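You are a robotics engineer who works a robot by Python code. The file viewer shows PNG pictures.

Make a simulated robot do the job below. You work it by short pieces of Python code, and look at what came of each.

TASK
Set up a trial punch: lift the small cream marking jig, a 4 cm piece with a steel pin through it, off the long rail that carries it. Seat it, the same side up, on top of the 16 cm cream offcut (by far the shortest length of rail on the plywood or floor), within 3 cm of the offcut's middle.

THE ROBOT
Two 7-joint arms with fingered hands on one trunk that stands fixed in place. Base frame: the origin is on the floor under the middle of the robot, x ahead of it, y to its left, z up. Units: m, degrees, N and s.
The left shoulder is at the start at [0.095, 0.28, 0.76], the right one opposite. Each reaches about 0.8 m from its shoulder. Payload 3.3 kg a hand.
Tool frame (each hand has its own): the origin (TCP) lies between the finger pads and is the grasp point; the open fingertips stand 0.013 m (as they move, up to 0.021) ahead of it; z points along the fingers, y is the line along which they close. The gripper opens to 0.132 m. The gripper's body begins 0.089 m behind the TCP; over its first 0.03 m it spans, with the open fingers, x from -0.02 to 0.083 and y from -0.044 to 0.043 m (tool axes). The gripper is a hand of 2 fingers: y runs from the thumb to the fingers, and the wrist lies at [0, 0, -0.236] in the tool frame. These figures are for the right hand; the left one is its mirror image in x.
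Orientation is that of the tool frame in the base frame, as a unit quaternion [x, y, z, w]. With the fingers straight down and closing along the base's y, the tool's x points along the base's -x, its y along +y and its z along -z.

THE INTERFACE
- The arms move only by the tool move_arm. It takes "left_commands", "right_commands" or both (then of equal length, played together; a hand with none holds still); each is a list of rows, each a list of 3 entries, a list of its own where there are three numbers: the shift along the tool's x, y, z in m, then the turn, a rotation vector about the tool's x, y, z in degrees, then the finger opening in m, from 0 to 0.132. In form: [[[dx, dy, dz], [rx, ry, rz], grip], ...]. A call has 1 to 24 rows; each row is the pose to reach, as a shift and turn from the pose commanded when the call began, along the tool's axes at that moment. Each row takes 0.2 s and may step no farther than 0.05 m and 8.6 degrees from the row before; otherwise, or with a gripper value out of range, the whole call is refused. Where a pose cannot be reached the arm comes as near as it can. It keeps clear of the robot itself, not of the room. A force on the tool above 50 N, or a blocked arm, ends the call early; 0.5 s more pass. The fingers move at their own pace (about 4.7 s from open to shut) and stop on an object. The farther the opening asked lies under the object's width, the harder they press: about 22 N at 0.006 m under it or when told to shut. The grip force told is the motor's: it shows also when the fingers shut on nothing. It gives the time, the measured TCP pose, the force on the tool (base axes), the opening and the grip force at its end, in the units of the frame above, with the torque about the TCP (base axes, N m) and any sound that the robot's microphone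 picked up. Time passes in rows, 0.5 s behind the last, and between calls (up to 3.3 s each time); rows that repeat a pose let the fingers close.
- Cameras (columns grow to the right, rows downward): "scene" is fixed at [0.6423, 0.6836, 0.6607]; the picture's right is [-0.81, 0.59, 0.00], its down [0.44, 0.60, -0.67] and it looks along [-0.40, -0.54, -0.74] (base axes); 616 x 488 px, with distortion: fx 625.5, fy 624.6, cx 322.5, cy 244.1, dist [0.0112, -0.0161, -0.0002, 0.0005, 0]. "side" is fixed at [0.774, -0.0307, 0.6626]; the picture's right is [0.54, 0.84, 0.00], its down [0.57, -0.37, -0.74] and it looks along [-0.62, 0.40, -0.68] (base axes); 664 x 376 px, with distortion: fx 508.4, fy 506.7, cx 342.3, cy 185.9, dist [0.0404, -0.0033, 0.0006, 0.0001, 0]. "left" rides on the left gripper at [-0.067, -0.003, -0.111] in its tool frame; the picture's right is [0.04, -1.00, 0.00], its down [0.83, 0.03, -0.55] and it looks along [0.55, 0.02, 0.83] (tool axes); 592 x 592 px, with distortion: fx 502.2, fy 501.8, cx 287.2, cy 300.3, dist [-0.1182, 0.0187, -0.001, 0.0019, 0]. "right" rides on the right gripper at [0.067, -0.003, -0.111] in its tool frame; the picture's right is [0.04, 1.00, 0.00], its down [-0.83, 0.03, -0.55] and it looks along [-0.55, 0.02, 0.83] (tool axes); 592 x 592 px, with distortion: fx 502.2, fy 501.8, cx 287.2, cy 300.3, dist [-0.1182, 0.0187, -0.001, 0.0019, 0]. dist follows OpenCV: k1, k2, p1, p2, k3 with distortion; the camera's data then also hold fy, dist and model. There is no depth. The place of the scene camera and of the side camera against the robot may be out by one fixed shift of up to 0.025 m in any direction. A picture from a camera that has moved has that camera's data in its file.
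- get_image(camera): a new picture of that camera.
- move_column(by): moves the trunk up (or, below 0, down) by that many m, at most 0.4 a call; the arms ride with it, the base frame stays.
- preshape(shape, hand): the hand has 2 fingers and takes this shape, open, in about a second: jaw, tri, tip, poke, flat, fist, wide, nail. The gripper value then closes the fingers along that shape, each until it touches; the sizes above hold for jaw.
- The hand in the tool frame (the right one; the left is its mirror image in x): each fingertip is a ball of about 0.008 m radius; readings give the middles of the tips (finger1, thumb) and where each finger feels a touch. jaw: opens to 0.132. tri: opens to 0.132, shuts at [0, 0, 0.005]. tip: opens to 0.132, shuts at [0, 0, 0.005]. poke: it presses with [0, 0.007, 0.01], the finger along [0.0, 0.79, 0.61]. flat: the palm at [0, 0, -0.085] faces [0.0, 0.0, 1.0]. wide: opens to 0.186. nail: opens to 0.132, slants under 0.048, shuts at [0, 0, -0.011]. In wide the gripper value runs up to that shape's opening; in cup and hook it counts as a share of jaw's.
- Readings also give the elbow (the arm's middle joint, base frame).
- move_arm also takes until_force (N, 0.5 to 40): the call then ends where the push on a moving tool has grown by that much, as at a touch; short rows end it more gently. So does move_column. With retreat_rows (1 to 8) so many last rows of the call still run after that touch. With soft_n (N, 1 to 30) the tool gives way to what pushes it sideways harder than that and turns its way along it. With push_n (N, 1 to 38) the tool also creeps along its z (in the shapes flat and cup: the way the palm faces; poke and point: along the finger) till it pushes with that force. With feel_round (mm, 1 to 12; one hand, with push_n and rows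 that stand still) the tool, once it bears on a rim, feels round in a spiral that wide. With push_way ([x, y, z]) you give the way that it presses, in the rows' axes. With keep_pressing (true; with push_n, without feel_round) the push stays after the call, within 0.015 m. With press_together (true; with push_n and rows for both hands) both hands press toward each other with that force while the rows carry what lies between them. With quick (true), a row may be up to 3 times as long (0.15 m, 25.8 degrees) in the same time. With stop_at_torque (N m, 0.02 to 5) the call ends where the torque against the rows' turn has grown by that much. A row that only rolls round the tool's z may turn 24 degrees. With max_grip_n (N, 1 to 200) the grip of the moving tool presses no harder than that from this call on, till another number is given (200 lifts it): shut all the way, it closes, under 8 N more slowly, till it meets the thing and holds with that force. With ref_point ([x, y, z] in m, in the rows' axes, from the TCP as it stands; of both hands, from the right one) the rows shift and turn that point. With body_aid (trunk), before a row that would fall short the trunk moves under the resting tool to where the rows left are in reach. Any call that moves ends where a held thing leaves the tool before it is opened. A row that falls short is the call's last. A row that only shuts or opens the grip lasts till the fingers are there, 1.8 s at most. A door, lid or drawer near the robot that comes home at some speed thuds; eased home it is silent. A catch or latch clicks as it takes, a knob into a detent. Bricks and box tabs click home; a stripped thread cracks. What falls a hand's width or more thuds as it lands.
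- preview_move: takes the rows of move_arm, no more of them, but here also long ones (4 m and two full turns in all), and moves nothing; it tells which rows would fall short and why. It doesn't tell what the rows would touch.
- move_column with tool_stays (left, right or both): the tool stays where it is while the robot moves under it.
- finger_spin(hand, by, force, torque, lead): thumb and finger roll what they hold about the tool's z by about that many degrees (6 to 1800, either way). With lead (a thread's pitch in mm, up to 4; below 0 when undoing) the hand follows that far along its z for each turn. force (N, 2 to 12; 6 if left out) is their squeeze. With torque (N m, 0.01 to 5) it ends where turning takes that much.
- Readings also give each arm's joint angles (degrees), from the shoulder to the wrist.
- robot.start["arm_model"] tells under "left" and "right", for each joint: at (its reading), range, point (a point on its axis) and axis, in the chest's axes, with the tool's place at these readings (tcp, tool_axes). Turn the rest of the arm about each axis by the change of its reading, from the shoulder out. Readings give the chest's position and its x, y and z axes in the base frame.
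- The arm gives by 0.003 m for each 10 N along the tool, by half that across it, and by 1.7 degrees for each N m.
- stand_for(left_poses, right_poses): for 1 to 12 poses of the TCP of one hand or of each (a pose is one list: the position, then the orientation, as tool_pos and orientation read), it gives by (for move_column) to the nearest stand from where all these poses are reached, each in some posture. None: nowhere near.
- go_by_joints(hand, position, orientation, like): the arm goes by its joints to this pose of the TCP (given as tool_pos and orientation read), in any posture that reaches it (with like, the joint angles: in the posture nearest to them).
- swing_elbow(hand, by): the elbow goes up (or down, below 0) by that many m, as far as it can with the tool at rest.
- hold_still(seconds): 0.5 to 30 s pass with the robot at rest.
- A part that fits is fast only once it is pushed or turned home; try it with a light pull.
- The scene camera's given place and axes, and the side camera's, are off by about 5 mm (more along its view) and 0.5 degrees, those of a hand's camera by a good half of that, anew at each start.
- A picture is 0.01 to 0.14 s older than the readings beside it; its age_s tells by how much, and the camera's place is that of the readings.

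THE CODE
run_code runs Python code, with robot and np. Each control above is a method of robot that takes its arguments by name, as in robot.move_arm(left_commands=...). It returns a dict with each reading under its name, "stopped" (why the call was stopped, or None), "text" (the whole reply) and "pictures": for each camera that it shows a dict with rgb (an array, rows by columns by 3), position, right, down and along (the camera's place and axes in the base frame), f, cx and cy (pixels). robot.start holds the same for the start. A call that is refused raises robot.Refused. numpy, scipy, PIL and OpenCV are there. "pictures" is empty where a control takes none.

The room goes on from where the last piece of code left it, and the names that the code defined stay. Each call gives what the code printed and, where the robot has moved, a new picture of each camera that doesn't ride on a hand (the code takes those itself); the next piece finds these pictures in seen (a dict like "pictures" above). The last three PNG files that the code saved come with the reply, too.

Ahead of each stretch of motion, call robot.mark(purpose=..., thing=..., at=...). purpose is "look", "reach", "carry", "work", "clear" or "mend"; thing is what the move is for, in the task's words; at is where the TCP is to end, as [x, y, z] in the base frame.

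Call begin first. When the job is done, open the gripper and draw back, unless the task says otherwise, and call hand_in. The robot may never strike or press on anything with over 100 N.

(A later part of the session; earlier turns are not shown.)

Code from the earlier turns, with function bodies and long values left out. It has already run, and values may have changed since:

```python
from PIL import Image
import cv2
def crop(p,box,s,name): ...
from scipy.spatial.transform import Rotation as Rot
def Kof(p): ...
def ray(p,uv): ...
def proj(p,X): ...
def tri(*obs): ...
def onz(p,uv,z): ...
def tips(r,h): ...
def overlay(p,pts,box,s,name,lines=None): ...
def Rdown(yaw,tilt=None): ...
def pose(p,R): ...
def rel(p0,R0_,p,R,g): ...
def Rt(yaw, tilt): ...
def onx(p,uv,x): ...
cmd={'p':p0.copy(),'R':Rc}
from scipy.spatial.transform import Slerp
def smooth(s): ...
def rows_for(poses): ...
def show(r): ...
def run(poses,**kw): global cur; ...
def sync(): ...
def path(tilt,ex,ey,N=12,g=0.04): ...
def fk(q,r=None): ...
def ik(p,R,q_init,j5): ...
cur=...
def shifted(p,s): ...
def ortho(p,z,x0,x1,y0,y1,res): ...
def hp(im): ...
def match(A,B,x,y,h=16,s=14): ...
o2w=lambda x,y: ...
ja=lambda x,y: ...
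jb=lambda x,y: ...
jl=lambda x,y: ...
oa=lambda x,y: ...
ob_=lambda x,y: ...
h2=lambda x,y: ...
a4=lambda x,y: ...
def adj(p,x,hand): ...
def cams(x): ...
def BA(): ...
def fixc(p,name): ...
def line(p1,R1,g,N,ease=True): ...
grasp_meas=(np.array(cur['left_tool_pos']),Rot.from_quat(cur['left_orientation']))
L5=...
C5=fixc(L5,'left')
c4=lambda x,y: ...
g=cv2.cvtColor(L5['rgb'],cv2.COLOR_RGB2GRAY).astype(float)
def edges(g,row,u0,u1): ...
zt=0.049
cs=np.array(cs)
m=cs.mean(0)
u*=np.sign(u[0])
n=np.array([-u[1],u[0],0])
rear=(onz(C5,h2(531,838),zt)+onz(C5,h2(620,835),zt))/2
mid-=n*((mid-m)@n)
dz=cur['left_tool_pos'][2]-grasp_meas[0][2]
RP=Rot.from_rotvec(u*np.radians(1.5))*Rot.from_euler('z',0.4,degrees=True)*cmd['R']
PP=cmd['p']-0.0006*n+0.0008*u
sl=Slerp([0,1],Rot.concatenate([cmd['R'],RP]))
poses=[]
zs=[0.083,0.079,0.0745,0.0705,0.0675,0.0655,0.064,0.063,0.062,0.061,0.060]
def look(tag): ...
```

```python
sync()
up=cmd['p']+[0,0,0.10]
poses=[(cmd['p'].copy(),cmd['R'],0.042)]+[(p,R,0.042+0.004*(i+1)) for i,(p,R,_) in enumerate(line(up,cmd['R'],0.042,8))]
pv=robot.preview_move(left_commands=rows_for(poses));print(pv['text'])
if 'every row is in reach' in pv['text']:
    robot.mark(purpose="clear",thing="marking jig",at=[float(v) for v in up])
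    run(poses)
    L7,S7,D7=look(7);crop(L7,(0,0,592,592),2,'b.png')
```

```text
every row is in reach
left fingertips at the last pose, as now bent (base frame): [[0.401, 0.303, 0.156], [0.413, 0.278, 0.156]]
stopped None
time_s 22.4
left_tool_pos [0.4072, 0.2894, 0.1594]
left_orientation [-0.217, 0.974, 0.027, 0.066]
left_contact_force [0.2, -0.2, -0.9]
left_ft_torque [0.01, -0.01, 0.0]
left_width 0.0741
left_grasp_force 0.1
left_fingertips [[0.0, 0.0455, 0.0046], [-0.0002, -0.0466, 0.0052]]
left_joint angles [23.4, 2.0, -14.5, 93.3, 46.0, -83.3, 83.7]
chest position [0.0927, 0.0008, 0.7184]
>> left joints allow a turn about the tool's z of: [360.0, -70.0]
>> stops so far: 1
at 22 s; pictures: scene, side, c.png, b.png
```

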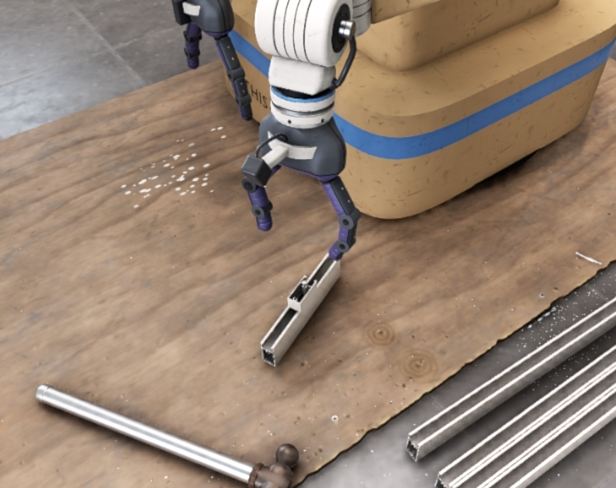

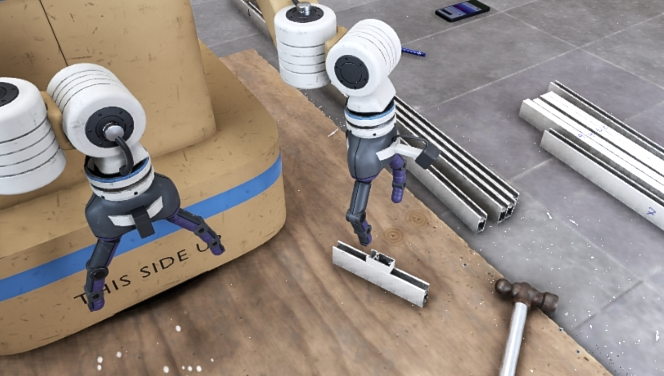

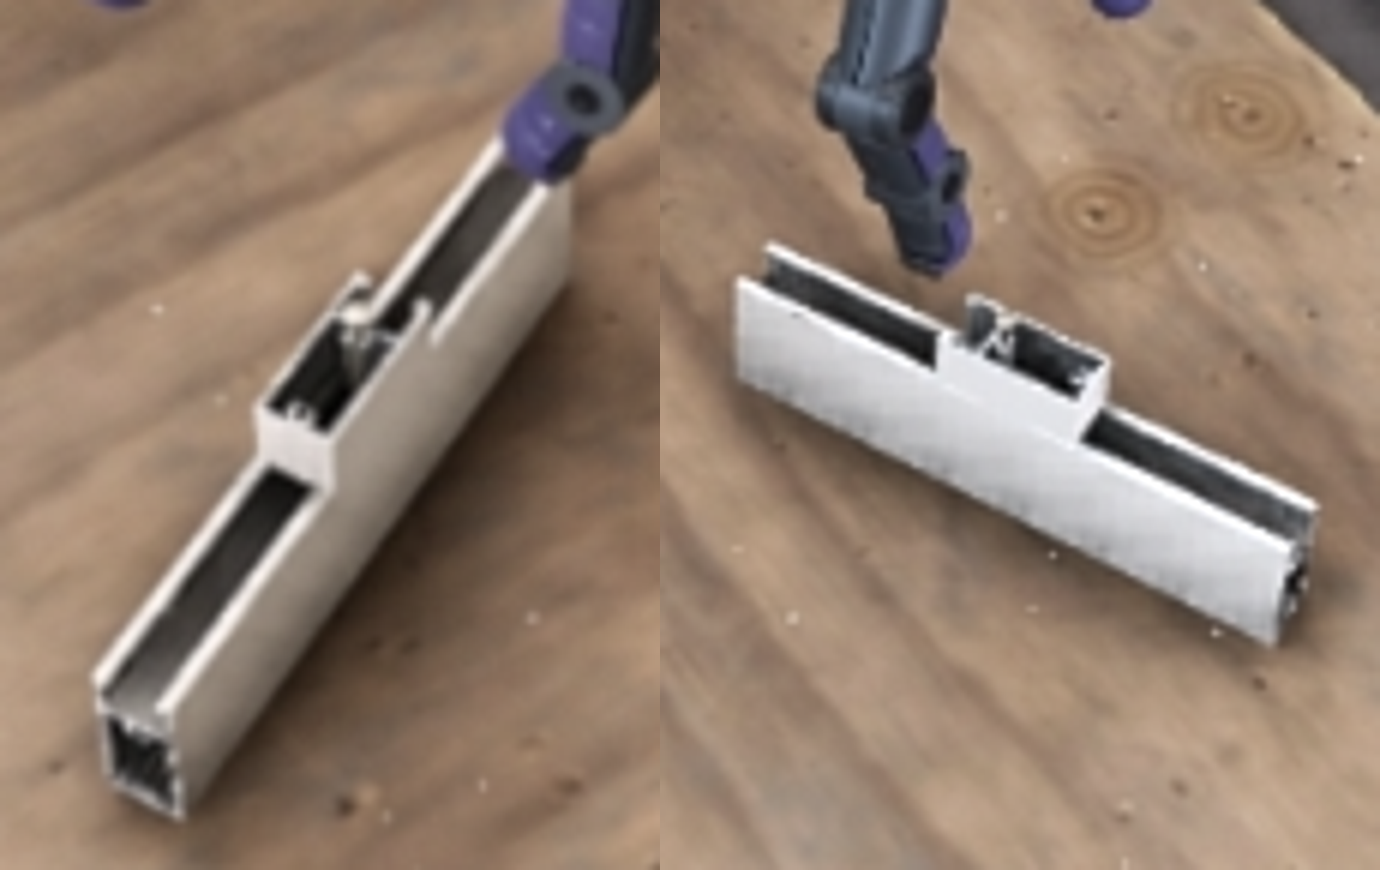

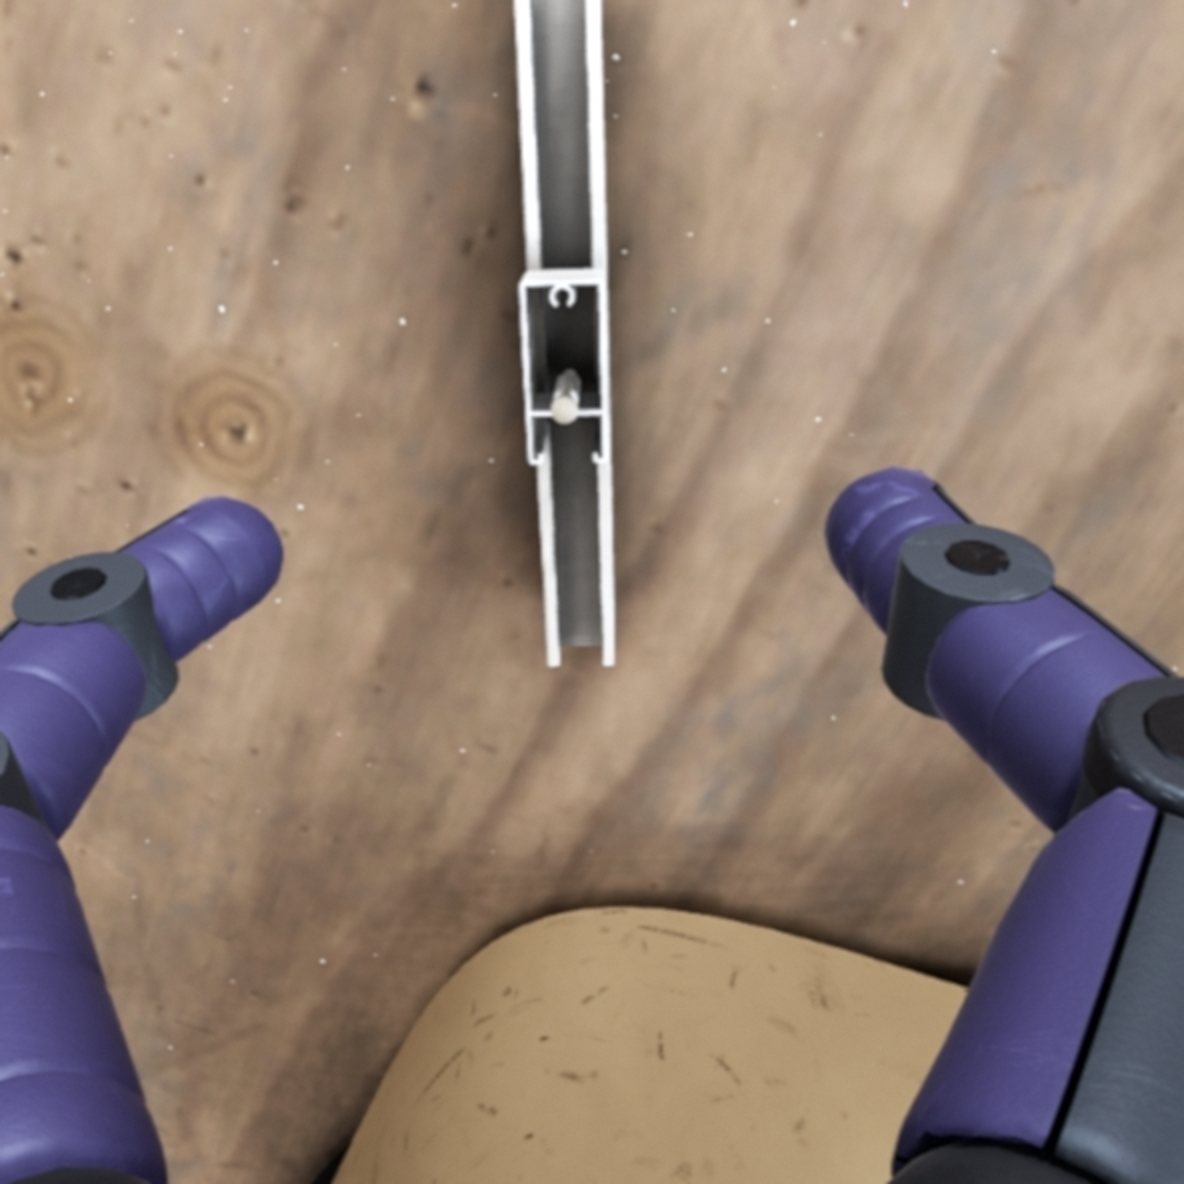

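```python
C7=fixc(L7,'left')
J=np.array([onz(C7,h2(*uv),0.0645) for uv in ((518,282),(607,279),(529,465),(611,462))]);c=J.mean(0)
rear7=(onz(C7,h2(548,667),0.0485)+onz(C7,h2(615,666),0.0485))/2
print('jig centre',c,'from rear end',(c-rear7)@u,'lat',(c-rear7)@n,'length',np.linalg.norm(J[0]-J[2]),'offcut rear moved',rear7-rear)
```

```text
jig centre [0.4083 0.291  0.0645] from rear end 0.08158778628683551 lat 0.00024165715363825554 length 0.04037749991854612 offcut rear moved [-0.0013 -0.0001 -0.0005]
at 22 s; pictures: none, as the robot has not moved
```

Request:
hand_in()

```text
Handed in.
```

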